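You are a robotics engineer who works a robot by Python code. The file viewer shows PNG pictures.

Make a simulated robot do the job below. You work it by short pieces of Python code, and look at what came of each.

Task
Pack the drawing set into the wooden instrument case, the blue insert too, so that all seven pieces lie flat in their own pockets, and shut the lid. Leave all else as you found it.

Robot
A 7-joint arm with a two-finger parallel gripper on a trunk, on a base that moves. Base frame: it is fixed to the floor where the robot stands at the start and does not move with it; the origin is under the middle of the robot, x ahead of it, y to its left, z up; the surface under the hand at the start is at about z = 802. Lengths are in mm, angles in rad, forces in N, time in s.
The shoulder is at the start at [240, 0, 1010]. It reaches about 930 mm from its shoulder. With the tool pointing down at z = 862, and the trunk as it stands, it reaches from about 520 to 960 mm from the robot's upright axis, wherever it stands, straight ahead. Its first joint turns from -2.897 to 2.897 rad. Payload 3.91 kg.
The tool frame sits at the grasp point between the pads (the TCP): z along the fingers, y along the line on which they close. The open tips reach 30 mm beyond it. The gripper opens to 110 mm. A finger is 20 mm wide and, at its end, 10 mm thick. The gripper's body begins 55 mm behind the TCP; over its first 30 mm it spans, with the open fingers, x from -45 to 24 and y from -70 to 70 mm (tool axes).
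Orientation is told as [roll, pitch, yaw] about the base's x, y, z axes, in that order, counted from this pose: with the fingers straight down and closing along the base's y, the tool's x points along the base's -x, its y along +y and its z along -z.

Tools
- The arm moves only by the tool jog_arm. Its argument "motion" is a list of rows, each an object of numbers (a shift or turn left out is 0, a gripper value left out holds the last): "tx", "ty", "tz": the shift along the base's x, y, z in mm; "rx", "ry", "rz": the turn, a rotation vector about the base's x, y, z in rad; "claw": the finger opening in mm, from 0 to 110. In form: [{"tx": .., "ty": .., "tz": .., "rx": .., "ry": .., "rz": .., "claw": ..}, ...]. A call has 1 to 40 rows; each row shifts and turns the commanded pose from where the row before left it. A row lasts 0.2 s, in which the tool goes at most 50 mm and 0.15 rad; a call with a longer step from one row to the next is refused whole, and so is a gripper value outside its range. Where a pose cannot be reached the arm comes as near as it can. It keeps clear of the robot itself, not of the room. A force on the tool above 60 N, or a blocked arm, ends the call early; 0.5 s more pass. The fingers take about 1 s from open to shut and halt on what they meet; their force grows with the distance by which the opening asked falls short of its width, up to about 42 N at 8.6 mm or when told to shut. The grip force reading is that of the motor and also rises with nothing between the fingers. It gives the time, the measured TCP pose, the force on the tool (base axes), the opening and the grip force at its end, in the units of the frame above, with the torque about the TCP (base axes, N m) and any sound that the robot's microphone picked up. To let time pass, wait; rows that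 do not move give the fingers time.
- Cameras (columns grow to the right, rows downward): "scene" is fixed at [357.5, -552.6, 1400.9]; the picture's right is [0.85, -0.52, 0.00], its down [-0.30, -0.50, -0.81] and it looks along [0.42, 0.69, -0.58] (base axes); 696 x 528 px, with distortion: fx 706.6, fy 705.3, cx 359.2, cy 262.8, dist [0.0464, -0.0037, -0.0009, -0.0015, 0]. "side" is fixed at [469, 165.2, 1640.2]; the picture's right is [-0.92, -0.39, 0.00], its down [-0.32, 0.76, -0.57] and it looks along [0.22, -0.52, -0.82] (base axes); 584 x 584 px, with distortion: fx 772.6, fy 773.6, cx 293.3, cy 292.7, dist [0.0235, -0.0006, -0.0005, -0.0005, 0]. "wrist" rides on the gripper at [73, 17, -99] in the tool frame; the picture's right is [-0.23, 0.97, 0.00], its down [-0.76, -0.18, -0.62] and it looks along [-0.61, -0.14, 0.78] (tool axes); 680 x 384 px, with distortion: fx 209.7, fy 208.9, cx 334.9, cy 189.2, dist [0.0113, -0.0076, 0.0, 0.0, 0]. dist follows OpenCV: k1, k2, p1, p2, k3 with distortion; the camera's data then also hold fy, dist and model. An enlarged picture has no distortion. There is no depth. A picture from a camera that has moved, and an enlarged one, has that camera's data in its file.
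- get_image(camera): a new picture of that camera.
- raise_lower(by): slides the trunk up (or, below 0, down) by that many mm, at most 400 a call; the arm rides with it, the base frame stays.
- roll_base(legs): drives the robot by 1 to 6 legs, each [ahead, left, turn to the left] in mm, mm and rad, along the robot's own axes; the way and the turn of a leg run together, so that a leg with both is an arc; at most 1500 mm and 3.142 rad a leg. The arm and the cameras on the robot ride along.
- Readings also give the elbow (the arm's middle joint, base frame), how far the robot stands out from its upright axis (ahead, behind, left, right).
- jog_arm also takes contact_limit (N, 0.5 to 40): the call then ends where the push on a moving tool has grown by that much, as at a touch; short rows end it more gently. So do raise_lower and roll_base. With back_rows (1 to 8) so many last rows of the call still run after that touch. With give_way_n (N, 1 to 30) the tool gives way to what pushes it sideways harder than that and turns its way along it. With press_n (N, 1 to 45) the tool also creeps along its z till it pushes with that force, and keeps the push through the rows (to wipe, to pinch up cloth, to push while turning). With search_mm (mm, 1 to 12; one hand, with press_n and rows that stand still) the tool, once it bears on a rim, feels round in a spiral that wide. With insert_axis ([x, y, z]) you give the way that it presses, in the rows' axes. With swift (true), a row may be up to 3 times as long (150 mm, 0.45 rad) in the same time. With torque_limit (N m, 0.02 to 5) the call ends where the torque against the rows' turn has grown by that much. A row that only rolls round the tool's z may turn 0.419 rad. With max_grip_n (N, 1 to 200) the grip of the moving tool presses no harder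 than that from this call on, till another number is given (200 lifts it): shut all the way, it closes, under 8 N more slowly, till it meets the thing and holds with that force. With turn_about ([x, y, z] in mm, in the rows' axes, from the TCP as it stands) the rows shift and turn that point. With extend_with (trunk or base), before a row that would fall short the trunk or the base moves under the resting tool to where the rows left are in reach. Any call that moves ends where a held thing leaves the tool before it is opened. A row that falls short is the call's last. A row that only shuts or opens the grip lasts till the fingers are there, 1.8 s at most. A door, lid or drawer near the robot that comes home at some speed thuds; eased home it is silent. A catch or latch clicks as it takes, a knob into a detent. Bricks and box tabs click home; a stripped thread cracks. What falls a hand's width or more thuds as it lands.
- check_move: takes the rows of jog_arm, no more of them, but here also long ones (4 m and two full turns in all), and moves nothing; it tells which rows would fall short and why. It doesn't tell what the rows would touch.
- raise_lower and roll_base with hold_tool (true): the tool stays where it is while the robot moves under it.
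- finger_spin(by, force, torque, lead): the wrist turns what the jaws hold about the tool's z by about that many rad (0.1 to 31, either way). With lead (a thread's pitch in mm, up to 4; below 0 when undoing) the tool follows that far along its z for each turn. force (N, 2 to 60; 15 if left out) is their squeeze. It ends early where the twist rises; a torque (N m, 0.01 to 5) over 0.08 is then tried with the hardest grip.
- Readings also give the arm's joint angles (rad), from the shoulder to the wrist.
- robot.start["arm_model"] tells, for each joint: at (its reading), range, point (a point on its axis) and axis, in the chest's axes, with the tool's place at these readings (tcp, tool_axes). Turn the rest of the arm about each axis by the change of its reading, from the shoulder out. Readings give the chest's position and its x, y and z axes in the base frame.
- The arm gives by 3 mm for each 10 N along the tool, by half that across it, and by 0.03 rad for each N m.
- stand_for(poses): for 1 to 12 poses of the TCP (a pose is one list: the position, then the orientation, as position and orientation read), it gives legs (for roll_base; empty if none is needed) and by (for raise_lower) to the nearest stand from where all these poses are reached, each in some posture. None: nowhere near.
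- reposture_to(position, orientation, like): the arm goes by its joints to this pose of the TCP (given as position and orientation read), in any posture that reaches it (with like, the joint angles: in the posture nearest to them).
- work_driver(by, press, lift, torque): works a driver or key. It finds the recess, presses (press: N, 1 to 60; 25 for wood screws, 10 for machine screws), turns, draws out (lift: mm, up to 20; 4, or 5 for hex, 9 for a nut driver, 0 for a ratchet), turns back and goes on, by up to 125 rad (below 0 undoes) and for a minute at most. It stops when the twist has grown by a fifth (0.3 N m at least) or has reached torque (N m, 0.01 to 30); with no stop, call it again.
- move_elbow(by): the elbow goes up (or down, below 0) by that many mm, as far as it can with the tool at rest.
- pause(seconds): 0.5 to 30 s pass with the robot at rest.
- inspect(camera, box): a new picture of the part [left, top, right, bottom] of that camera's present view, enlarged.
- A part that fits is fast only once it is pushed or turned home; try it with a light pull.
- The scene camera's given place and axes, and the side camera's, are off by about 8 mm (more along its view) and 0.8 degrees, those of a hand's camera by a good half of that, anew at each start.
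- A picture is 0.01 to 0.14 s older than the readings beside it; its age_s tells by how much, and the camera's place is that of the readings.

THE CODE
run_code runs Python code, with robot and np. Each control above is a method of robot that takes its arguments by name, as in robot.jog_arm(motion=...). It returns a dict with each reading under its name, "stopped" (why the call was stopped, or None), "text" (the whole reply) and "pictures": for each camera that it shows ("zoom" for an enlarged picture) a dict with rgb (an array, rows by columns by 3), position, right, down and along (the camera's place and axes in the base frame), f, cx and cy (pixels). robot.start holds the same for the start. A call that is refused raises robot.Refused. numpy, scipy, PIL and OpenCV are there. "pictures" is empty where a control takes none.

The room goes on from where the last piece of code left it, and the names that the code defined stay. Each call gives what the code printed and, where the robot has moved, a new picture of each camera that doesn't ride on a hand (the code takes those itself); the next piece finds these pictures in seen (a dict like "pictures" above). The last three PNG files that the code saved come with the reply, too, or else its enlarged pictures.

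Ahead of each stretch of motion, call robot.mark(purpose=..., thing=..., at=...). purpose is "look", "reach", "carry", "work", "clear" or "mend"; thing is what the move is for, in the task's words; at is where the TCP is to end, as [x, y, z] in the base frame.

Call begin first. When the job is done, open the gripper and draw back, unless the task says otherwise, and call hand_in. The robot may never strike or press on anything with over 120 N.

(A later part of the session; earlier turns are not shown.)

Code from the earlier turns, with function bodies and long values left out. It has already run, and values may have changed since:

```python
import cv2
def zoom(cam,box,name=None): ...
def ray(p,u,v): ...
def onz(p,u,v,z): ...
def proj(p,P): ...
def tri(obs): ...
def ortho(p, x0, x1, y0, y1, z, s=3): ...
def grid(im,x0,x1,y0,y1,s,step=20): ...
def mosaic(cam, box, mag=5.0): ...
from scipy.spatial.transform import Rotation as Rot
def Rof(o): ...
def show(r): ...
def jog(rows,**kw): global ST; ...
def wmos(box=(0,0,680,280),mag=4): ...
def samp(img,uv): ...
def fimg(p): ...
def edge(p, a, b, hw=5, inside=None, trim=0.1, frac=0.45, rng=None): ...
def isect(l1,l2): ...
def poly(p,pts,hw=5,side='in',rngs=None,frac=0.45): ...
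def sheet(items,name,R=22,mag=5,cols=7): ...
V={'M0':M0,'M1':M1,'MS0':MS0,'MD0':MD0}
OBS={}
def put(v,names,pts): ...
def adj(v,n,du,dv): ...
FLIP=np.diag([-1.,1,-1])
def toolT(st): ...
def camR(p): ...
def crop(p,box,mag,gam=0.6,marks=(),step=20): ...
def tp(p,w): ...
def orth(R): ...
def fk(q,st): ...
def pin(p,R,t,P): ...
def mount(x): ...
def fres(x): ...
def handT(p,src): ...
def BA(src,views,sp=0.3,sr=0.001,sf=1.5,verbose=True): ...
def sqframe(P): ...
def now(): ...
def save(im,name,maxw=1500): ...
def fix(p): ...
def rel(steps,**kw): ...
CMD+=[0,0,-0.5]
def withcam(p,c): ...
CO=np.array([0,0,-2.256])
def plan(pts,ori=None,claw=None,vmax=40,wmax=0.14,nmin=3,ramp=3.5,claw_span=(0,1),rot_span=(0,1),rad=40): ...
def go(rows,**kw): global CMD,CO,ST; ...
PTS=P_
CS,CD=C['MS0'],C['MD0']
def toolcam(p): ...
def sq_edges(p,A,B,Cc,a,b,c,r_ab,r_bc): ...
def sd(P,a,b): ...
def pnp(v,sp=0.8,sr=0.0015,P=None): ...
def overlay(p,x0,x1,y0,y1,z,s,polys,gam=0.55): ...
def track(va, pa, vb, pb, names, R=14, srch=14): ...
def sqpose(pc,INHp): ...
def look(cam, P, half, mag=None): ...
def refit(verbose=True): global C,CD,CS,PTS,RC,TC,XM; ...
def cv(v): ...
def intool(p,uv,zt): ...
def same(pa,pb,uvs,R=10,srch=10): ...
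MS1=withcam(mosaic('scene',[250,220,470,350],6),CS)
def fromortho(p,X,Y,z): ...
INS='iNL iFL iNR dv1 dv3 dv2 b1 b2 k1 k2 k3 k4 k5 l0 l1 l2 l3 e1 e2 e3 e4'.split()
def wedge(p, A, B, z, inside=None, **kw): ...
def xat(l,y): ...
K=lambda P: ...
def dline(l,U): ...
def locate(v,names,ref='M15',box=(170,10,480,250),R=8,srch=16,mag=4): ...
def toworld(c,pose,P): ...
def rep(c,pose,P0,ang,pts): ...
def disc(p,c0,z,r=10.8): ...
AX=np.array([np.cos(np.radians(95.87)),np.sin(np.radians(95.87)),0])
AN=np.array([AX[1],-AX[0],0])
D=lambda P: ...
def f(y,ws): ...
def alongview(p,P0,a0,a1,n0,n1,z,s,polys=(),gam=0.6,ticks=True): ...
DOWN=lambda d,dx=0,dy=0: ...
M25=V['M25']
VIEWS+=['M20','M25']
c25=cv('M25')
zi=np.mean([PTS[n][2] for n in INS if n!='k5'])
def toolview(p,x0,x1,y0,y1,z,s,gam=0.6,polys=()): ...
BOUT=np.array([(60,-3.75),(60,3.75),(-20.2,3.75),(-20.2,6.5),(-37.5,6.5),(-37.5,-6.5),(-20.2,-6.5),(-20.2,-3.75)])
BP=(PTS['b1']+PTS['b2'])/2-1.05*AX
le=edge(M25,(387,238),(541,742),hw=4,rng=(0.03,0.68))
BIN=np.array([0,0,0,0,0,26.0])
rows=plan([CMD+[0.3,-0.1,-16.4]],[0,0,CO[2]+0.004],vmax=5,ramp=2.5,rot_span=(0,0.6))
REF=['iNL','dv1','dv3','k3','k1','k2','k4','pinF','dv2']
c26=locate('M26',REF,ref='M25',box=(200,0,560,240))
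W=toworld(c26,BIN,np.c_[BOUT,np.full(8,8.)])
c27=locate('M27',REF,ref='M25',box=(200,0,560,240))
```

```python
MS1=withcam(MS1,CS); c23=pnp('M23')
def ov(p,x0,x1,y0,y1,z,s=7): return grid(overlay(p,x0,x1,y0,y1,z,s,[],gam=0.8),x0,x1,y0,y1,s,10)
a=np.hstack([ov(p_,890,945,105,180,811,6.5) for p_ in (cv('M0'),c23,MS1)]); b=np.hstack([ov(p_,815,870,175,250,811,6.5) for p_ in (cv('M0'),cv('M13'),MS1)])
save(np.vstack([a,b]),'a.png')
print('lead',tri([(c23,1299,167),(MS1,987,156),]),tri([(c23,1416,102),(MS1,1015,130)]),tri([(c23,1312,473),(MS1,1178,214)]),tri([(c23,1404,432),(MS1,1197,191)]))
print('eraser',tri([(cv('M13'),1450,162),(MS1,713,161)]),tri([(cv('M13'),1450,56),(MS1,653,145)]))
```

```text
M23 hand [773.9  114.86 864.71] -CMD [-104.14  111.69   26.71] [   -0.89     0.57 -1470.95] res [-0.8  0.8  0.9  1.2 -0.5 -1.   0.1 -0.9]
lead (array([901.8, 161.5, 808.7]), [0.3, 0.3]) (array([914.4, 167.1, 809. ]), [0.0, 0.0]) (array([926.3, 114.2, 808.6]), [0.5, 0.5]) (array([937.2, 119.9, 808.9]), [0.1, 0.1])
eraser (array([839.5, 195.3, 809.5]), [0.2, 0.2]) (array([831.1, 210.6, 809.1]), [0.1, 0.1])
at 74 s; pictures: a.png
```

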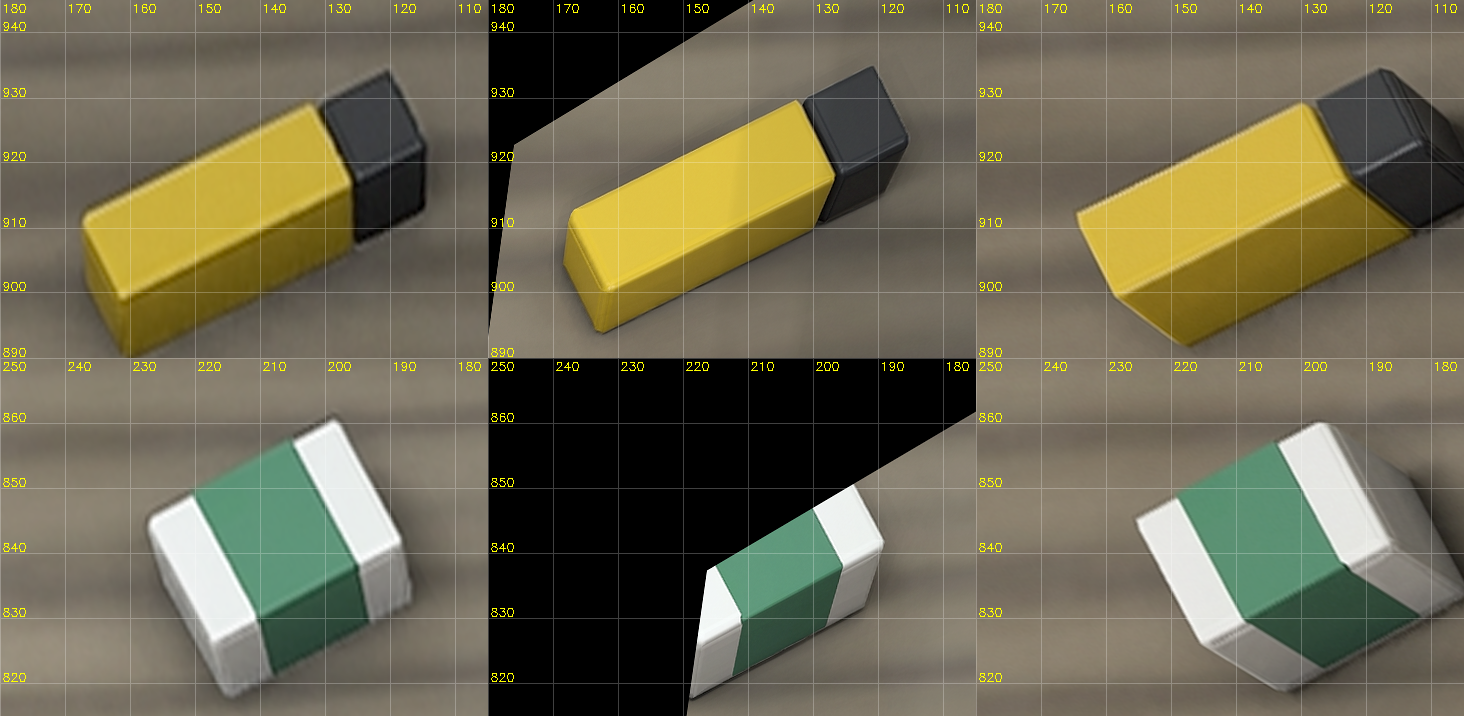

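```python
robot.mark(purpose='clear',thing='extension bar',at=[878,3,870])
r=go([dict(tz=-0.5),dict(claw=11.5),dict(tz=0),dict(tz=1.5),dict(tz=4)])
hov=np.array([919.9,140.7,858])-[1.6,1.2,-0.8]
rows=plan([[CMD[0],CMD[1],872],hov+[0,0,14],hov],[0,0,np.radians(116.6-180)],claw=24,claw_span=(0.3,1),rot_span=(0.12,0.95),vmax=30,rad=25)
print(robot.check_move(motion=rows)['text'])
robot.mark(purpose='reach',thing='lead box',at=[920,141,835.5])
r=go(rows)
c28=locate('M28',['iFL','k1','k2','k3','k4'],ref='M15',box=(100,20,480,250))
save(crop(V['M28'],(0,0,V['M28']['rgb'].shape[1],V['M28']['rgb'].shape[0]),1,gam=0.8,step=100),'a.png',1200)
LOUT=np.array([(26.6,-6.6),(26.6,6.6),(-26.6,6.6),(-26.6,-6.6)])
save(toolview(V['M28'],-35,35,-14,14,c28['t'][2]-809.4,12,gam=0.8,polys=[LOUT]),'b.png')
```

```text
{'stopped': None, 'clock': 75.6, 'position': [877.7, 4.0, 841.3], 'orientation': [0.0, 0.001, -1.461], 'ft_force': [0.3, -0.4, -0.3], 'ft_torque': [0.03, -0.01, 0.0], 'opening': 11.7, 'gripper_force': 0.0, 'elbow': [560.8, -169.9, 1039.9], 'joint angles': [0.579, 1.66, -1.593, 1.169, -1.48, 1.585, -1.089]}
["joints allow a turn about the tool's z of: [4.014, -1.92]"]
rows 5 CMD [878.03   3.16 843.  ] [    0.       0.   -1461.36] | read-CMD [-0.33  0.84 -1.7 ] [0.   1.   0.36] | cam-CMD [ 1.85  2.1  -2.37] [ 0.31  0.85 -0.03]
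every row is in reach
{'stopped': None, 'clock': 77.9, 'position': [918.9, 142.3, 858.3], 'orientation': [0.006, 0.0, -1.109], 'ft_force': [0.5, 0.0, 0.4], 'ft_torque': [-0.01, -0.02, 0.01], 'opening': 23.9, 'gripper_force': 0.0, 'elbow': [599.1, -25.5, 1040.5], 'joint angles': [0.183, 1.669, -1.597, 0.775, -1.484, 1.616, -1.442]}
["joints allow a turn about the tool's z of: [4.363, -1.571]"]
rows 10 CMD [918.3 139.5 858.8] [    0.       0.   -1106.55] | read-CMD [ 0.6  2.8 -0.5] [ 6.    0.   -2.45] | cam-CMD [-0.35  1.26 -1.24] [ 5.96  0.5  -2.73]
iFL 0.13 7 -15 | k1 0.73 -4 -3 | k2 0.57 -8 -2 | k3 0.42 -14 -4 | k4 0.54 -2 -3 | 
M28 hand [919.19 139.8  857.61] -CMD [ 0.89  0.3  -1.19] [    6.36     0.41 -1108.9 ] res [-10.5  11.3   0.2  -0.6   3.8  -1.8   9.8   0.3  -2.2  -0.2]
scale 1.2725
at 78 s; pictures: scene, side, a.png, b.png
```

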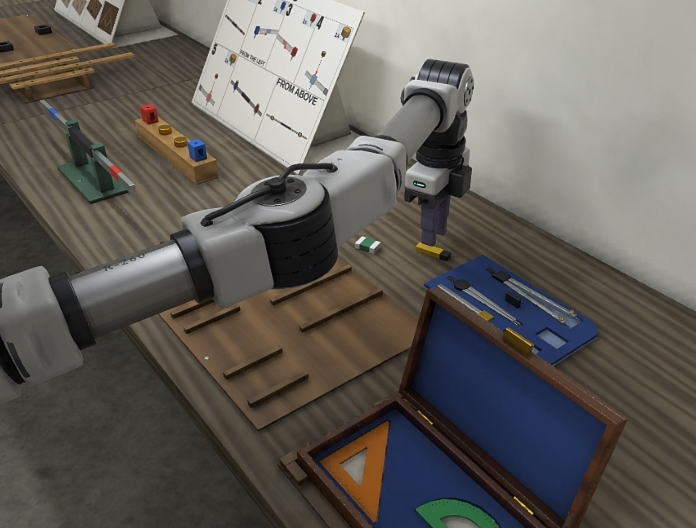

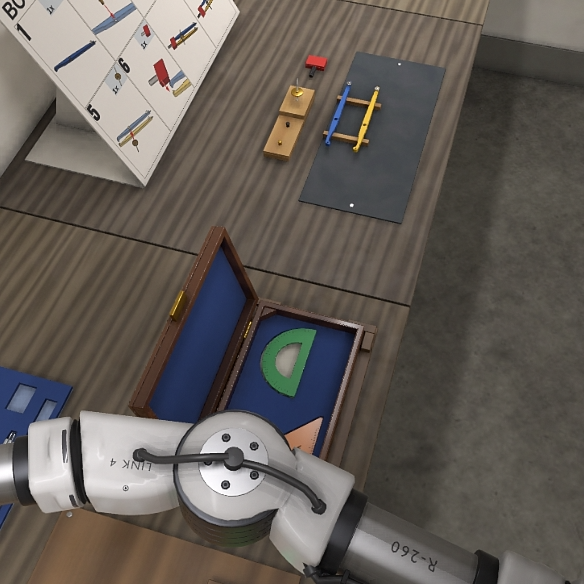

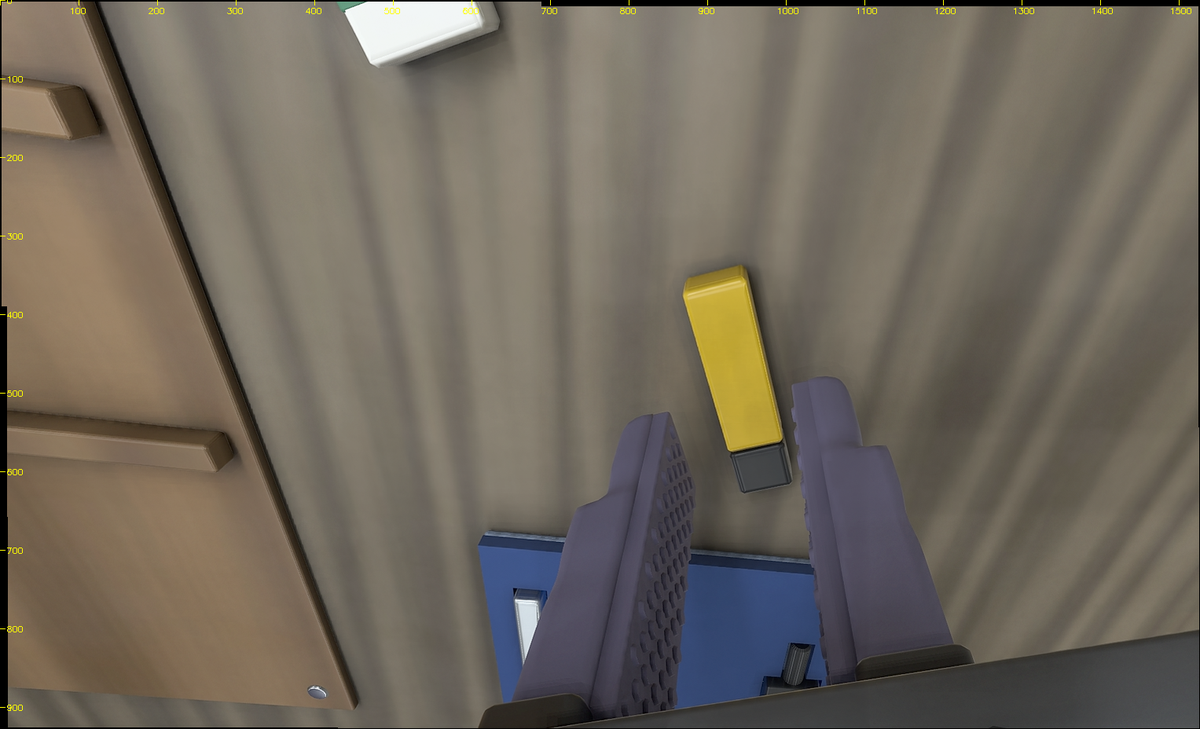

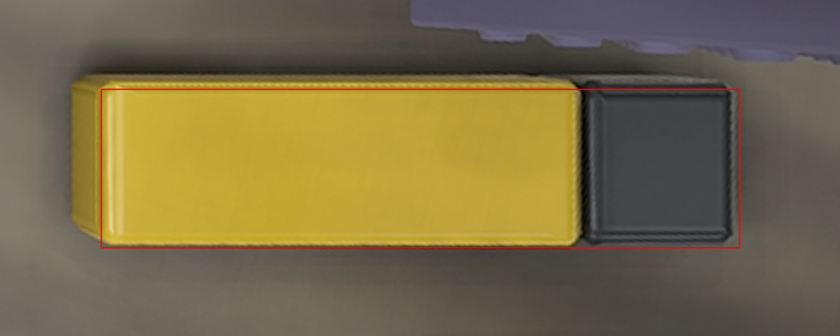

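```python
for n in ['iFL','k1','k2','k3','k4']: OBS.pop(('M28',n),None)
rows=plan([CMD+[0,0,-22.7]],vmax=7,ramp=2)
r=go(rows+[dict(tz=0),dict(claw=0),dict(tz=0),dict(tz=0)],max_grip_n=15)
assert 11<r['opening']<15 and r['gripper_force']>6
LP=np.mean([PTS[n] for n in ('l0','l1','l2','l3')],0); print(LP)
hov=np.array([LP[0],LP[1],858])-[1.5,1.2,-1]
rows=plan([CMD+[0,0,42],hov+[0,0,19],hov],[0,0,np.radians(95.87-180)],vmax=32,rad=28,rot_span=(0.1,0.88))
print(robot.check_move(motion=rows)['text'])
robot.mark(purpose='carry',thing='lead box',at=[float(LP[0]),float(LP[1]),837.5])
r=go(rows)
M29=V['M29']=wmos((200,0,540,240),4)
save(crop(M29,(0,0,M29['rgb'].shape[1],M29['rgb'].shape[0]),1,gam=0.7,step=100),'a.png',1800)
```

```text
{'stopped': None, 'clock': 81.0, 'position': [916.5, 139.2, 836.0], 'orientation': [0.006, 0.0, -1.109], 'ft_force': [0.2, 0.2, -0.4], 'ft_torque': [-0.01, 0.0, -0.02], 'opening': 13.3, 'gripper_force': 12.2, 'elbow': [598.1, -34.3, 1031.0], 'joint angles': [0.194, 1.639, -1.609, 0.796, -1.496, 1.585, -1.433]}
['mean force: [0.15, 0.09, 0.05]', "joints allow a turn about the tool's z of: [4.363, -1.571]"]
rows 10 CMD [918.3 139.5 836.1] [    0.       0.   -1106.55] | read-CMD [-1.8 -0.3 -0.1] [ 6.    0.   -2.45] | cam-CMD [-0.17  2.29 -2.06] [ 5.34  0.96 -1.91]
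[891.13 -85.56 806.02]
every row is in reach
{'stopped': None, 'clock': 83.9, 'position': [890.7, -85.3, 858.5], 'orientation': [-0.001, -0.003, -1.467], 'ft_force': [-0.4, 0.3, -0.7], 'ft_torque': [-0.03, 0.01, 0.02], 'opening': 13.3, 'gripper_force': 12.2, 'elbow': [542.3, -191.4, 1047.7], 'joint angles': [0.656, 1.682, -1.592, 1.051, -1.466, 1.611, -1.279]}
["joints allow a turn about the tool's z of: [4.189, -1.571]"]
rows 13 CMD [889.63 -86.76 859.  ] [    0.       0.   -1468.36] | read-CMD [ 1.07  1.46 -0.5 ] [-1.   -3.    1.36] | cam-CMD [1.7  1.57 0.38] [-2.3  -3.29 -1.64]
at 84 s; pictures: scene, side, a.png
```

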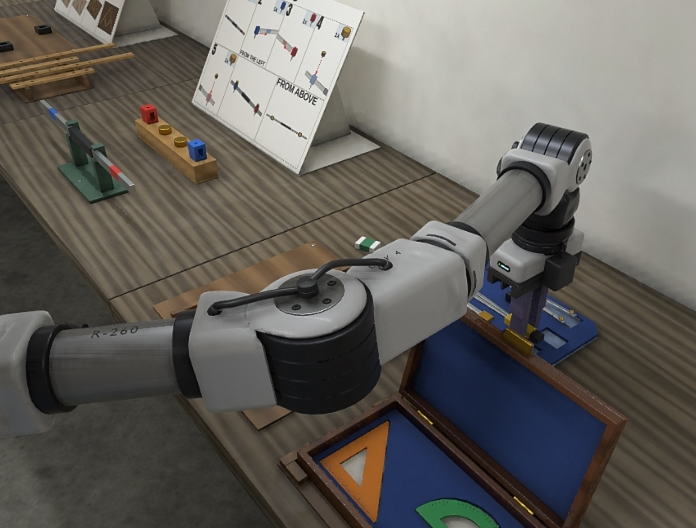

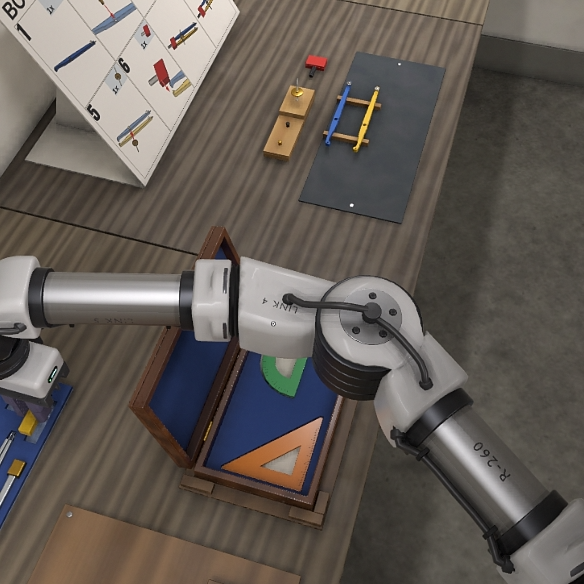

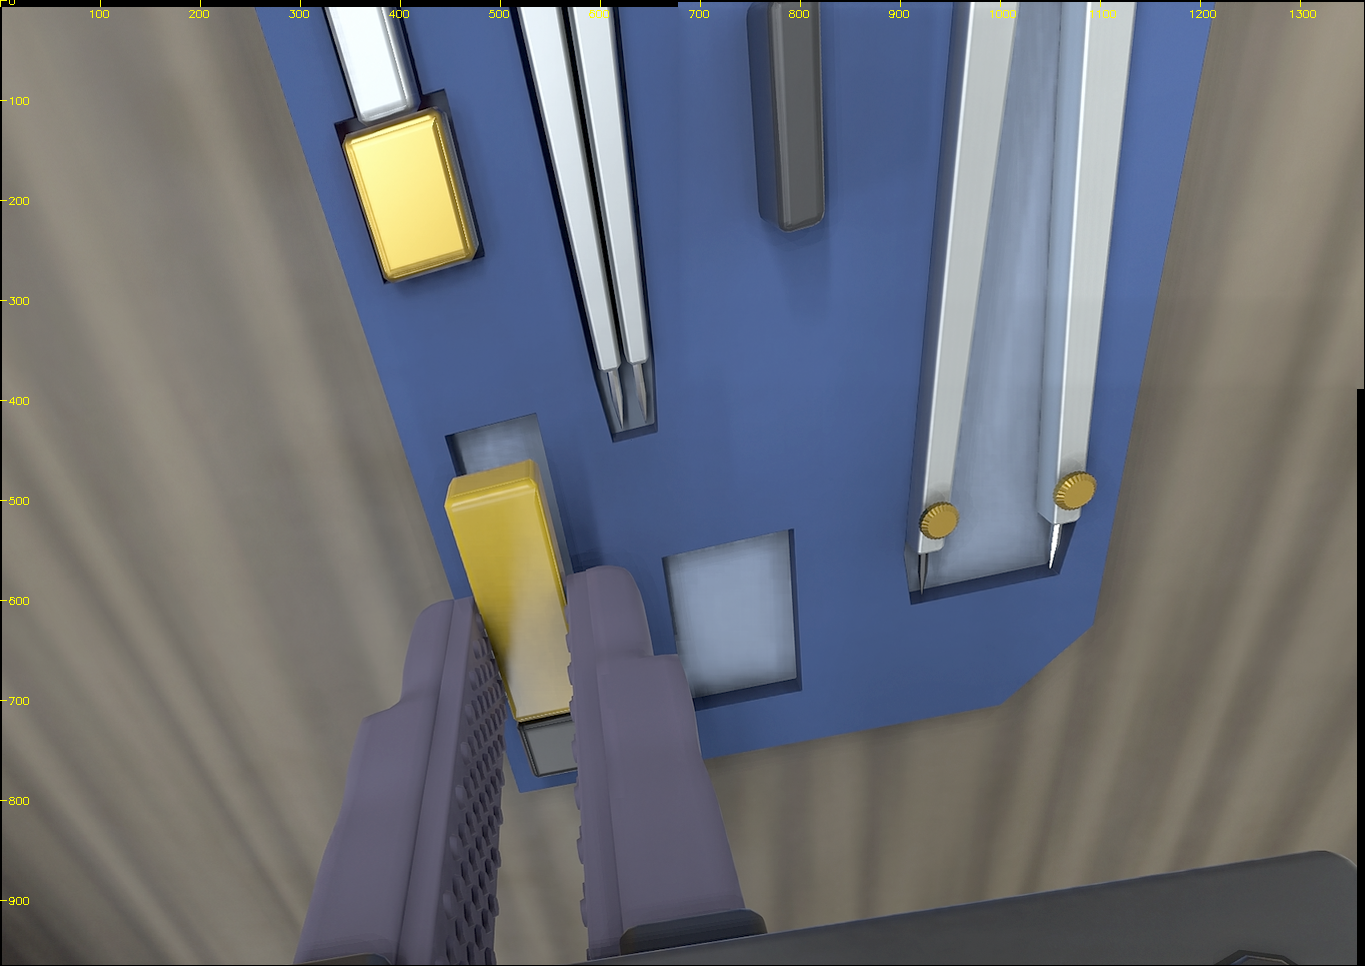

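```python
put('M29','l0 l1 dv2 e1 e4 e3 k5 k6 iNR iC1 iC2',[(445,436),(536.5,413),(657,431),(662,558),(794,529),(801.5,690),(1059,575),(911,604),(520,793),(1093,627),(1002,705)])
put('MS0','iC1 iC2',[(1570,411),(1578,455)]); OBS.pop(('M15','k5'),None)
sheet([(v+' '+n,V[v],q) for (v,n),q in OBS.items() if v=='M29' or n in('iC1','iC2')],'a.png',R=14,mag=4,cols=13)
VIEWS+=['M29']; refit(False); c29=cv('M29'); print(c29['t'],c29['t']-CMD,Rot.from_matrix(c29['R']@FLIP).as_euler('xyz')*1000)
print({n:(proj(c29,PTS[n])[0]-OBS[('M29',n)]).round(1).tolist() for (v,n) in OBS if v=='M29'})
INS+=['k6','iC1','iC2']; print({n:PTS[n].round(1).tolist() for n in INS}); zi=np.mean([PTS[n][2] for n in INS]); print(zi)
LP=np.mean([PTS[n] for n in ('l0','l1','l2','l3')],0); print(LP)
LIN=np.array([0,0,0,0,0,25.5])
W=toworld(c29,LIN,np.c_[LOUT,np.full(4,10.)]); rep(c29,LIN,LP,np.radians(95.87),[(26.6,0,10),(-26.6,0,10)])
save(np.vstack([np.hstack([toolview(M29,-35,35,-12,12,z_,10,polys=[LOUT]) for z_ in (25.5,35.5)]),np.hstack([alongview(p_,LP,-35,35,-12,12,zi,10,[(W,(255,0,0))]) for p_ in (cv('MD0'),c29)])]),'b.png')
```

```text
[891.56 -85.57 858.44] [ 1.93  1.19 -0.56] [   -2.46    -2.99 -1470.03]
{'l0': [0.1, 0.2], 'l1': [-0.1, 0.1], 'dv2': [0.4, 0.1], 'e1': [0.0, 0.3], 'e4': [-0.4, -0.4], 'e3': [0.4, -0.2], 'k5': [-0.1, -0.1], 'k6': [0.5, 0.3], 'iNR': [-0.3, -0.3], 'iC1': [0.2, 0.1], 'iC2': [-0.5, -0.3]}
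{'iNL': [858.3, 79.4, 806.1], 'iFL': [976.0, 91.5, 806.8], 'iNR': [880.9, -138.1, 805.9], 'dv1': [893.1, 73.7, 806.9], 'dv3': [901.4, 74.5, 806.8], 'dv2': [915.2, -62.2, 806.8], 'b1': [868.1, 65.0, 806.7], 'b2': [877.7, 65.9, 806.8], 'k1': [953.8, 59.9, 806.8], 'k2': [962.2, 60.8, 806.8], 'k3': [969.5, 44.4, 806.7], 'k4': [950.0, 42.5, 806.9], 'k5': [987.6, -98.0, 807.1], 'l0': [880.2, -58.4, 806.8], 'l1': [895.7, -56.8, 806.6], 'l2': [901.8, -112.3, 805.9], 'l3': [886.5, -114.0, 806.0], 'e1': [915.1, -85.0, 806.8], 'e2': [918.5, -120.4, 807.1], 'e3': [942.1, -117.7, 806.7], 'e4': [938.6, -82.5, 806.7], 'k6': [961.6, -100.8, 806.7], 'iC1': [997.1, -110.4, 806.9], 'iC2': [983.5, -127.2, 806.5]}
806.6646158064708
[891.06 -85.36 806.33]
along/across/z [[26.23, 0.43, 822.86], [-26.97, 0.35, 823.01]]
at 84 s; pictures: a.png, b.png
```

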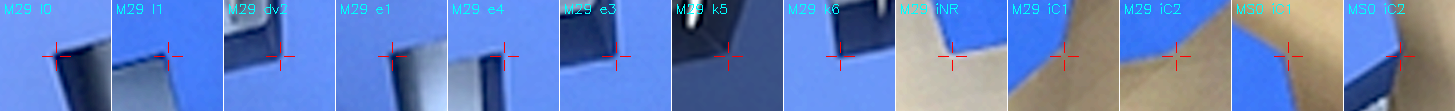

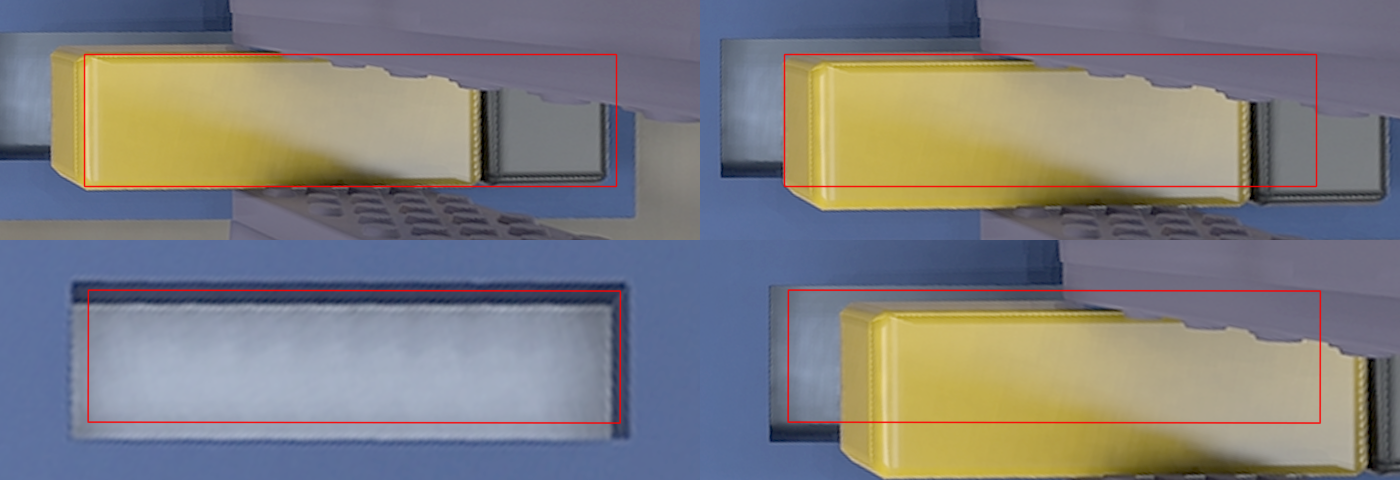

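```python
LOUT=np.array([(26.6,-6.7),(26.6,6.7),(-26.2,6.7),(-26.2,-6.7)])
r=go(plan([CMD+[0,0.2,-14]],vmax=5,ramp=2.5))
REF=['l0','l1','dv2','e1','e4','e3','k5','k6','iC1','iC2']
c30=locate('M30',REF,ref='M29',box=(240,60,580,240))
W=toworld(c30,LIN,[(0.2,0,10)])[0]; ea,en=(W-LP)@AX,(W-LP)@AN; print('err',ea,en,W[2])
if max(abs(ea),abs(en))<0.6:
    r=go(DOWN(W[2]-802.1,*(-0.4*(ea*AX+en*AN))[:2]),contact_limit=3)
    c31=locate('M31',REF,ref='M29',box=(240,60,580,240))
    rep(c31,LIN,LP,np.radians(95.87),[(26.6,0,10),(-26.2,0,10)]); last=V['M31']
else: last=V['M30']
save(crop(last,(150,0,750,last['rgb'].shape[0]),1,gam=0.7,step=100),'a.png')
```

```text
{'stopped': None, 'clock': 85.5, 'position': [889.4, -85.9, 845.5], 'orientation': [0.001, 0.003, -1.468], 'ft_force': [0.1, -0.6, 0.4], 'ft_torque': [-0.04, 0.03, -0.01], 'opening': 13.3, 'gripper_force': 12.1, 'elbow': [542.5, -193.1, 1040.2], 'joint angles': [0.667, 1.663, -1.599, 1.066, -1.475, 1.587, -1.274]}
["joints allow a turn about the tool's z of: [4.189, -1.745]"]
rows 6 CMD [889.63 -86.56 845.  ] [    0.       0.   -1468.36] | read-CMD [-0.23  0.66  0.5 ] [1.   3.   0.36] | cam-CMD [ 1.25  1.45 -1.35] [ 2.92  4.08 -1.46]
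l0 0.99 -1 -10 | l1 0.97 0 -10 | dv2 0.99 0 -10 | e1 0.96 0 -9 | e4 0.98 0 -9 | e3 0.99 0 -7 | k5 0.99 1 -9 | k6 0.99 0 -8 | iC1 0.99 1 -8 | iC2 0.99 0 -7 | 
M30 hand [890.79 -86.36 844.3 ] -CMD [ 1.16  0.2  -0.7 ] [    3.01     3.99 -1470.04] res [-0.   0.2 -0.3 -0.1  0.3 -0.   0.2  0.5 -0.4 -0.6  0.3 -0.1 -0.3  0.3  0.4  0.3  0.2  0.5 -0.3 -0.6]
err -0.6323104461525252 -0.26247580172507134 808.7969074110086
at 85 s; pictures: scene, side, a.png
```

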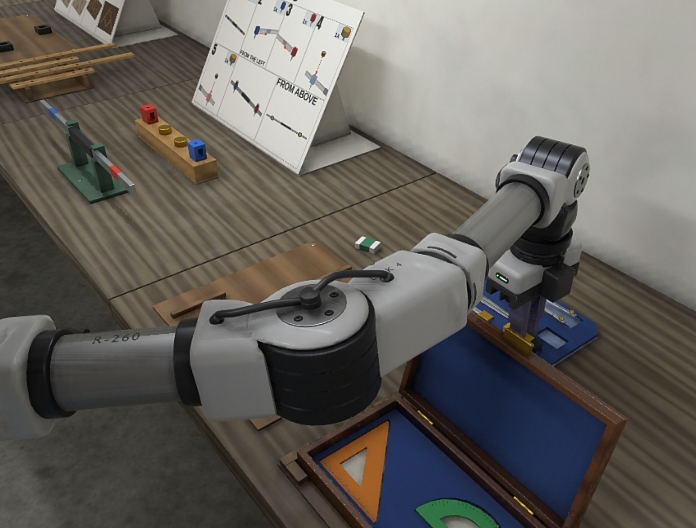

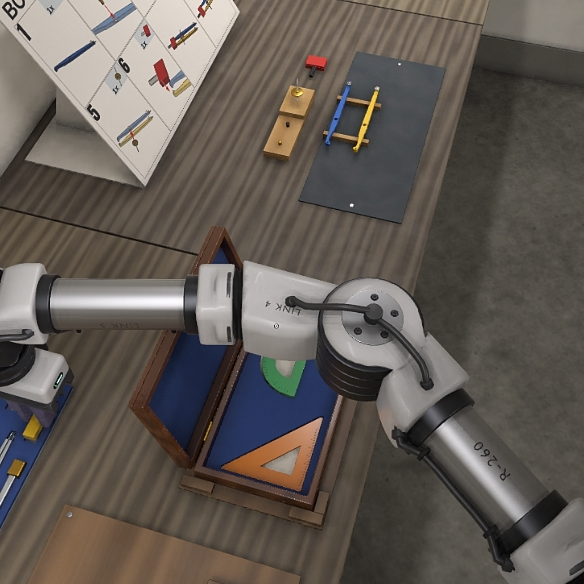

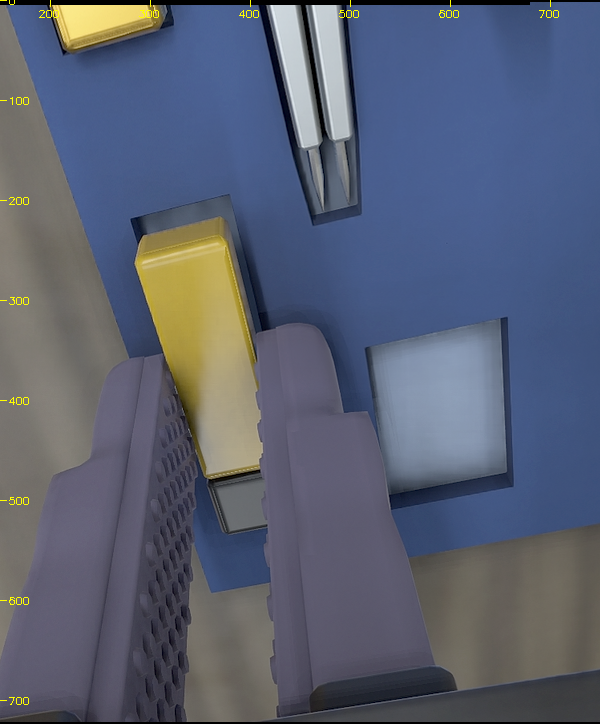

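```python
r=go(DOWN(6.8,0.0,0.3),contact_limit=3)
c31=locate('M31',REF,ref='M29',box=(240,60,580,240))
rep(c31,LIN,LP,np.radians(95.87),[(26.6,0,10),(-26.2,0,10)]); last=V['M31']
print(same(V['M30'],V['M31'],[(290,265),(372,245),(375,528)]))
save(crop(last,(150,0,750,last['rgb'].shape[0]),1,gam=0.7,step=100),'a.png')
```

```text
{'stopped': None, 'clock': 87.4, 'position': [887.5, -84.9, 838.4], 'orientation': [0.001, 0.003, -1.468], 'ft_force': [-0.1, 0.5, 1.5], 'ft_torque': [-0.04, -0.03, -0.01], 'opening': 13.3, 'gripper_force': 12.2, 'elbow': [543.4, -194.1, 1037.6], 'joint angles': [0.668, 1.655, -1.604, 1.072, -1.48, 1.578, -1.271]}
['mean force: [-0.07, -0.22, 0.62]', "joints allow a turn about the tool's z of: [4.189, -1.745]"]
rows 9 CMD [889.63 -86.26 838.2 ] [    0.       0.   -1468.36] | read-CMD [-2.13  1.36  0.2 ] [1.   3.   0.36] | cam-CMD [ 0.76  0.74 -0.65] [2.59 4.15 0.54]
l0 0.99 -1 -1 | l1 0.9 -2 -1 | dv2 0.99 -1 -2 | e1 0.95 -1 -2 | e4 0.97 -2 -2 | e3 0.99 -1 -3 | k5 0.99 -2 -4 | k6 1.0 -1 -3 | iC1 1.0 -2 -3 | iC2 1.0 -1 -3 | 
M31 hand [890.51 -85.64 838.03] -CMD [ 0.88  0.62 -0.17] [    3.04     3.88 -1469.45] res [ 0.1 -0.1  0.  -1.   0.3  0.1  0.2  0.6 -0.3 -0.6  0.1 -0.1 -0.4  0.4  0.3  0.6  0.4  0.2 -0.6  0. ]
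along/across/z [[26.51, -0.43, 802.64], [-26.29, -0.49, 802.43]]
[[ 0.17  0.08  0.99]
 [ 0.25 -0.06  0.99]
 [-0.09  0.12  0.99]]
at 87 s; pictures: scene, side, a.png
```

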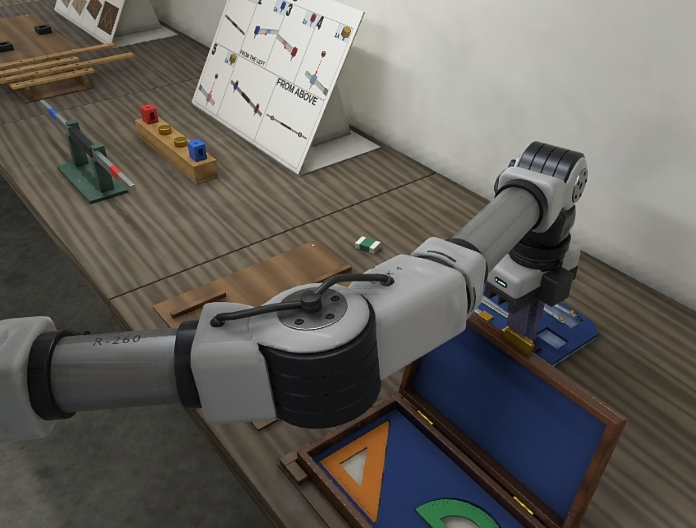

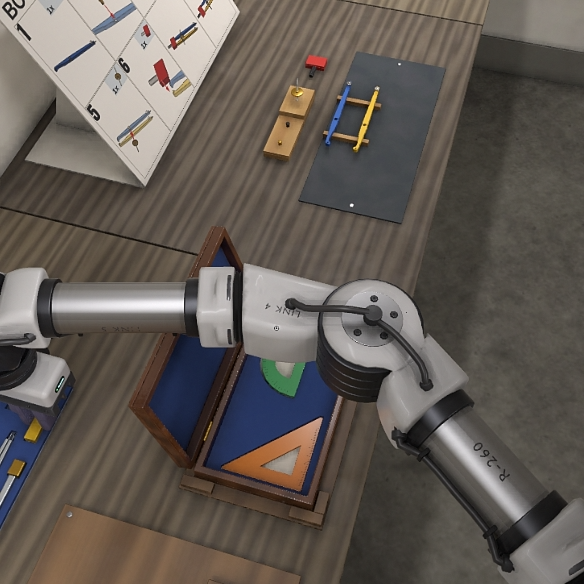

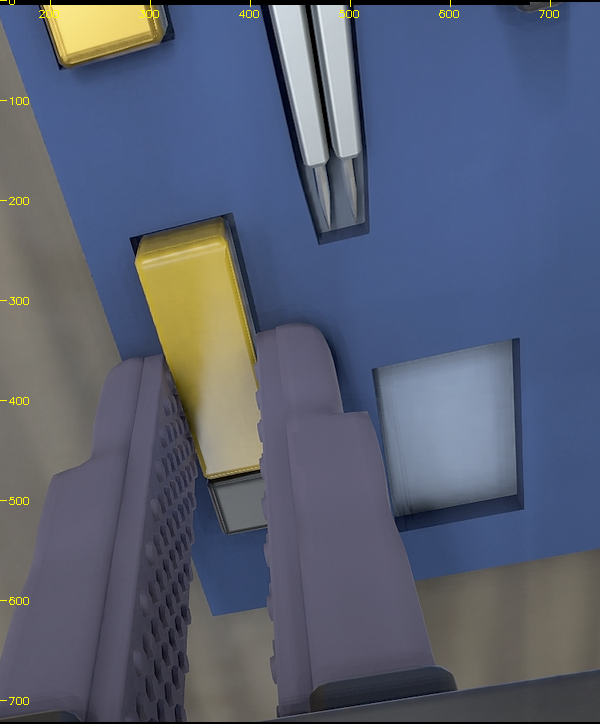

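```python
robot.mark(purpose='clear',thing='lead box',at=[890,-86,875])
r=go([dict(claw=19),dict(tz=0),dict(tz=1.5),dict(tz=4)])
hov=np.array([844.8,208.2,858])-[1.2,1.2,-0.9]
rows=plan([[CMD[0],CMD[1],878],hov+[0,0,16],hov],[0,0,np.radians(118.8-180)],claw=33,claw_span=(0.3,1),rot_span=(0.1,0.93),vmax=38,rad=25)
print(robot.check_move(motion=rows)['text'])
robot.mark(purpose='reach',thing='eraser',at=[845,208,835.5])
r=go(rows)
M32=V['M32']=wmos((260,70,420,200),5); c=fix(M32)
EOUT=np.array([(16.7,-10.8),(16.7,10.8),(-16.7,10.8),(-16.7,-10.8)])
save(toolview(M32,-30,30,-18,18,c['t'][2]-809.6,12,gam=0.9,polys=[EOUT]),'b.png')
```

```text
{'stopped': None, 'clock': 89.0, 'position': [887.9, -85.9, 843.4], 'orientation': [0.001, 0.003, -1.468], 'ft_force': [-0.5, -0.7, 0.2], 'ft_torque': [-0.01, -0.02, 0.02], 'opening': 19.2, 'gripper_force': 0.1, 'elbow': [542.1, -193.7, 1037.5], 'joint angles': [0.668, 1.662, -1.6, 1.072, -1.477, 1.583, -1.271]}
["joints allow a turn about the tool's z of: [4.189, -1.745]"]
rows 4 CMD [889.63 -86.26 843.7 ] [    0.       0.   -1468.36] | read-CMD [-1.73  0.36 -0.3 ] [1.   3.   0.36] | cam-CMD [ 0.14  0.55 -0.8 ] [3.99 3.19 0.95]
every row is in reach
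{'stopped': None, 'clock': 91.9, 'position': [843.0, 207.6, 858.2], 'orientation': [0.004, 0.005, -1.067], 'ft_force': [0.3, -0.2, 0.4], 'ft_torque': [-0.01, 0.02, 0.0], 'opening': 33.3, 'gripper_force': 0.0, 'elbow': [593.7, -54.7, 1046.3], 'joint angles': [0.255, 1.688, -1.592, 1.168, -1.452, 1.593, -1.162]}
["joints allow a turn about the tool's z of: [4.189, -1.745]"]
rows 13 CMD [843.6 207.  858.9] [    0.       0.   -1068.14] | read-CMD [-0.6  0.6 -0.7] [4.   5.   1.14] | cam-CMD [ 1.31  0.13 -1.37] [ 2.94  4.39 -0.75]
at 92 s; pictures: scene, side, b.png
```

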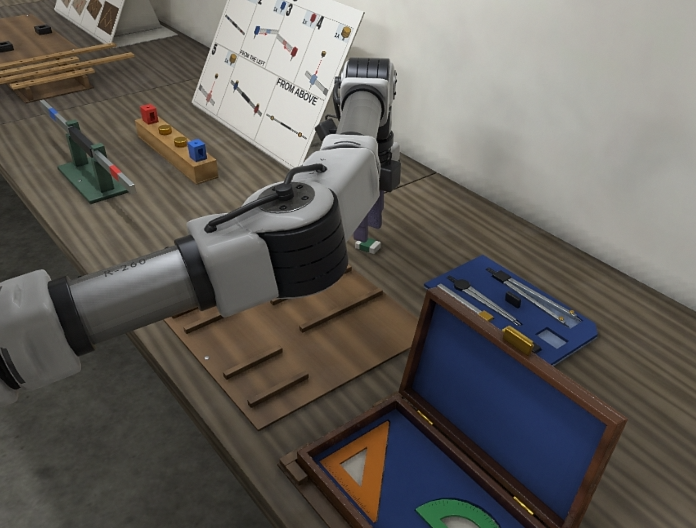

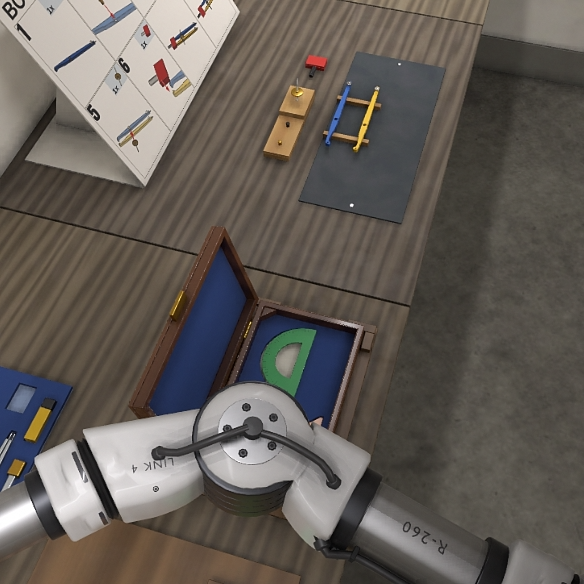

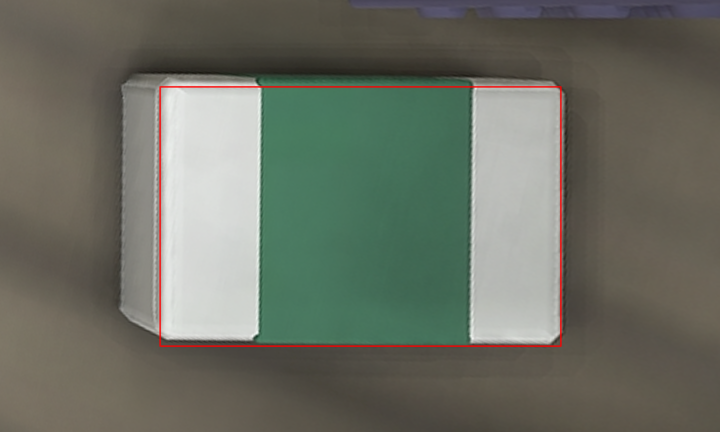

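```python
rows=plan([CMD+[0.4,0.2,-22.6]],[0,0,CO[2]-0.006],vmax=7,ramp=2)
r=go(rows+[dict(tz=0),dict(claw=0),dict(tz=0),dict(tz=0)],max_grip_n=15)
assert 19<r['opening']<23.5 and r['gripper_force']>6
EP=np.mean([PTS[n] for n in ('e1','e2','e3','e4')],0); print(EP)
hov=np.array([EP[0],EP[1],856])-[1.2,0.8,-0.7]
rows=plan([CMD+[0,0,44],hov+[0,0,23],hov],[0,0,np.radians(95.87-180)+0.001],vmax=36,rad=28,rot_span=(0.1,0.88))
print(robot.check_move(motion=rows)['text'])
robot.mark(purpose='carry',thing='eraser',at=[float(EP[0]),float(EP[1]),838])
r=go(rows)
c33=locate('M33',['l0','l1','dv2','iNR','k5','k6','iC1','iC2'],ref='M29',box=(200,60,520,250)); M33=V['M33']
EIN=np.array([0,0,0,0,0,25.7]); W=toworld(c33,EIN,np.c_[EOUT,np.full(4,10.)]); rep(c33,EIN,EP,np.radians(95.87),[(16.7,0,10),(-16.7,0,10)])
save(np.vstack([np.hstack([toolview(M33,-25,25,-16,16,z_,12,polys=[EOUT]) for z_ in (25.7,35.7)]),np.hstack([alongview(p_,EP,-25,25,-16,16,zi,12,[(W,(255,0,0))]) for p_ in (cv('M29'),c33)])]),'b.png')
```

```text
{'stopped': None, 'clock': 95.0, 'position': [844.4, 208.2, 835.5], 'orientation': [0.003, 0.006, -1.077], 'ft_force': [-0.3, 0.2, -1.0], 'ft_torque': [-0.01, 0.01, 0.02], 'opening': 21.4, 'gripper_force': 12.2, 'elbow': [596.9, -55.8, 1039.7], 'joint angles': [0.253, 1.66, -1.611, 1.168, -1.47, 1.564, -1.152]}
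['mean force: [-0.06, 0.15, 0.17]', "joints allow a turn about the tool's z of: [4.189, -1.745]"]
rows 10 CMD [844.  207.2 836.3] [    0.       0.   -1074.14] | read-CMD [ 0.4  1.  -0.8] [ 3.    6.   -2.86] | cam-CMD [ 1.52  2.04 -0.94] [ 3.42  5.24 -4.48]
[ 928.58 -101.4   806.84]
every row is in reach
{'stopped': None, 'clock': 98.3, 'position': [928.3, -100.7, 857.7], 'orientation': [0.001, -0.002, -1.467], 'ft_force': [0.0, 0.4, 0.4], 'ft_torque': [-0.01, -0.01, 0.0], 'opening': 21.4, 'gripper_force': 12.7, 'elbow': [569.3, -147.8, 1045.1], 'joint angles': [0.517, 1.667, -1.6, 0.74, -1.485, 1.621, -1.45]}
["joints allow a turn about the tool's z of: [4.363, -1.396]"]
rows 15 CMD [ 927.38 -102.2   856.7 ] [    0.       0.   -1467.35] | read-CMD [0.92 1.5  1.  ] [ 1.   -2.    0.35] | cam-CMD [ 1.54  1.92 -1.36] [ 0.51 -2.05  1.71]
l0 0.99 -2 -7 | l1 0.92 -3 -7 | dv2 0.8 -1 -4 | iNR 0.31 -9 -16 | k5 0.99 -1 -7 | k6 0.99 -2 -7 | iC1 0.97 -1 -7 | iC2 0.99 -1 -7 | 
M33 hand [ 929.04 -101.21  855.99] -CMD [ 1.66  0.99 -0.71] [    0.93    -2.48 -1467.13] res [ 0.1  0.3  0.3  0.1 -0.3 -2.7 -0.6  0.1  0.9  0.8  0.3  0.7 -0.8  0.2]
along/across/z [[16.75, 0.49, 820.25], [-16.65, 0.53, 820.34]]
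at 98 s; pictures: scene, side, b.png
```

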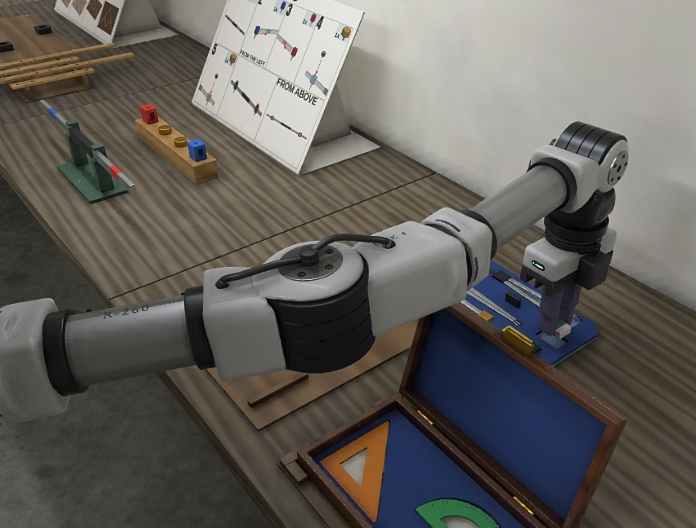

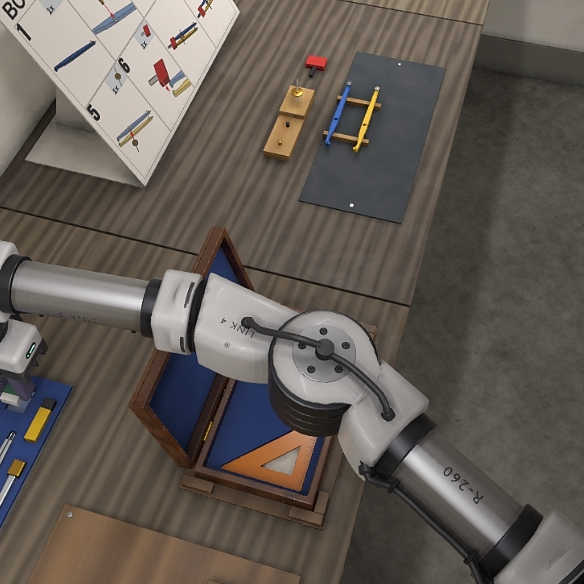

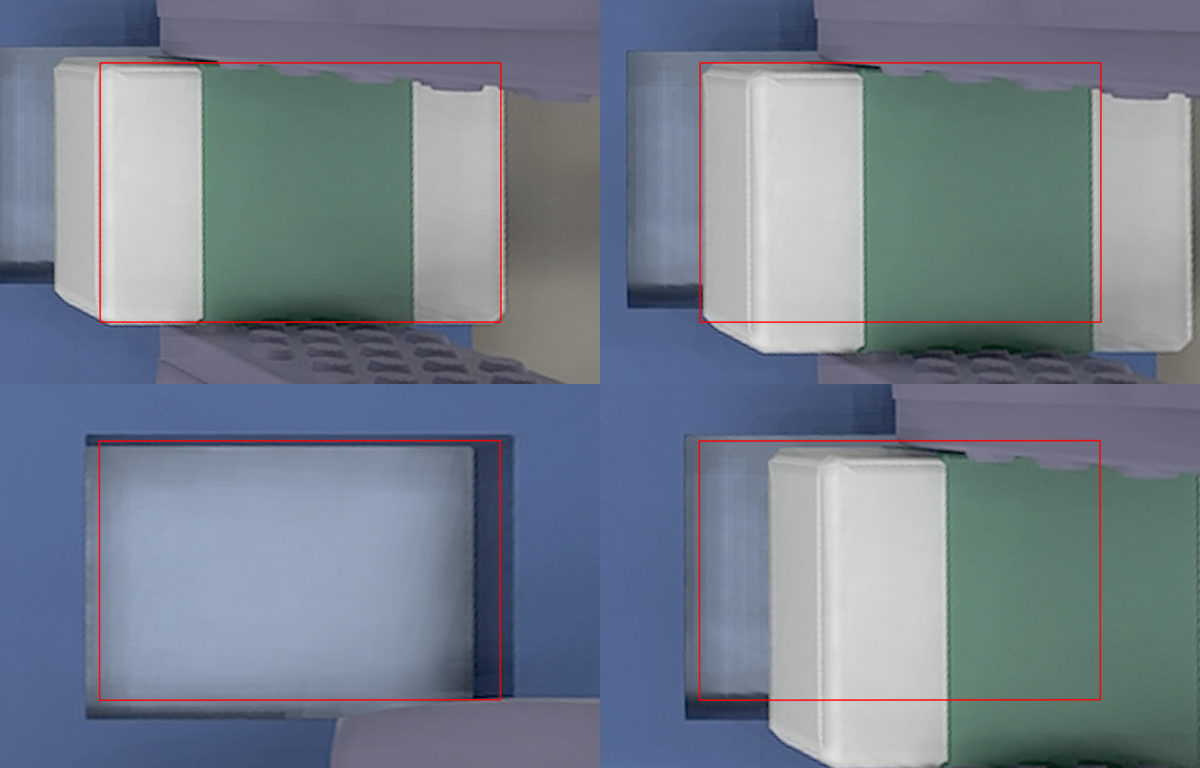

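```python
EIN=np.array([0,0,0,-0.3,0,25.7])
r=go(plan([CMD+[-0.15,0.25,-11.5]],vmax=4.5,ramp=2.5))
REF=['l0','l1','k5','k6','iC1','iC2']
c34=locate('M34',REF,ref='M29',box=(200,60,520,250))
W=toworld(c34,EIN,[(0,0,10)])[0]; ea,en=(W-EP)@AX,(W-EP)@AN; print('err',ea,en,W[2])
if max(abs(ea),abs(en))<0.75:
    r=go(DOWN(W[2]-802.1,*(-0.4*(ea*AX+en*AN))[:2]),contact_limit=3)
    c35=locate('M35',REF,ref='M29',box=(200,60,520,250))
    rep(c35,EIN,EP,np.radians(95.87),[(16.7,0,10),(-16.7,0,10)]); last=V['M35']
else: last=V['M34']
save(crop(last,(200,0,1000,last['rgb'].shape[0]),1,gam=0.7,step=100),'a.png')
```

```text
{'stopped': None, 'clock': 99.6, 'position': [926.7, -100.4, 844.3], 'orientation': [0.001, -0.002, -1.469], 'ft_force': [0.3, -0.2, -0.7], 'ft_torque': [-0.02, 0.01, -0.02], 'opening': 21.4, 'gripper_force': 12.8, 'elbow': [569.7, -151.8, 1034.0], 'joint angles': [0.52, 1.651, -1.607, 0.75, -1.492, 1.604, -1.445]}
["joints allow a turn about the tool's z of: [4.363, -1.571]"]
rows 6 CMD [ 927.23 -101.95  845.2 ] [    0.       0.   -1467.35] | read-CMD [-0.53  1.55 -0.9 ] [ 1.   -2.   -1.65] | cam-CMD [ 2.19  0.55 -1.6 ] [-0.1  -1.36 -0.1 ]
l0 0.99 3 4 | l1 0.9 3 4 | k5 0.99 2 2 | k6 0.99 2 2 | iC1 0.97 2 1 | iC2 0.99 2 1 | 
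M34 hand [ 929.08 -100.95  843.59] -CMD [ 1.85  1.   -1.61] [    0.05    -1.43 -1468.68] res [-0.1 -0.1  0.1 -0.5 -0.5 -0.1  0.9  0.1  0.1  0.7 -0.6  0. ]
err 0.047358652737692984 0.5447155819362263 807.8895937149755
{'stopped': "stopped in row 7: the force on the tool changed by as much as was asked; the commanded pose now lies on the row's line, as far along as the tool got", 'clock': 101.5, 'position': [926.1, -100.7, 838.5], 'orientation': [0.001, -0.002, -1.467], 'ft_force': [0.2, -0.1, 0.0], 'ft_torque': [0.02, -0.02, -0.03], 'opening': 21.4, 'gripper_force': 12.4, 'elbow': [569.7, -148.0, 1031.7], 'joint angles': [0.525, 1.644, -1.609, 0.759, -1.494, 1.595, -1.442]}
["joints allow a turn about the tool's z of: [4.363, -1.571]", "stopped in row 7: the force on the tool changed by as much as was asked; the commanded pose now lies on the row's line, as far along as the tool got"]
rows 9 CMD [ 927.01 -101.99  839.41] [    0.       0.   -1467.35] | read-CMD [-0.91  1.29 -0.91] [ 1.   -2.    0.35] | cam-CMD [ 2.01  1.01 -2.35] [ 2.35 -1.35  0.72]
l0 0.99 7 -1 | l1 0.91 6 -1 | k5 0.99 3 -4 | k6 0.98 2 -3 | iC1 0.98 2 -4 | iC2 0.99 2 -4 | 
M35 hand [ 928.37 -100.94  837.95] -CMD [ 1.36  1.05 -1.46] [    2.51    -1.42 -1468.09] res [-0.4 -0.1  0.2 -0.6 -0.7  0.2  1.1  0.5  0.2  0.5 -0.5 -0.2]
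along/across/z [[16.82, -0.07, 802.23], [-16.58, -0.06, 802.28]]
at 102 s; pictures: scene, side, a.png
```

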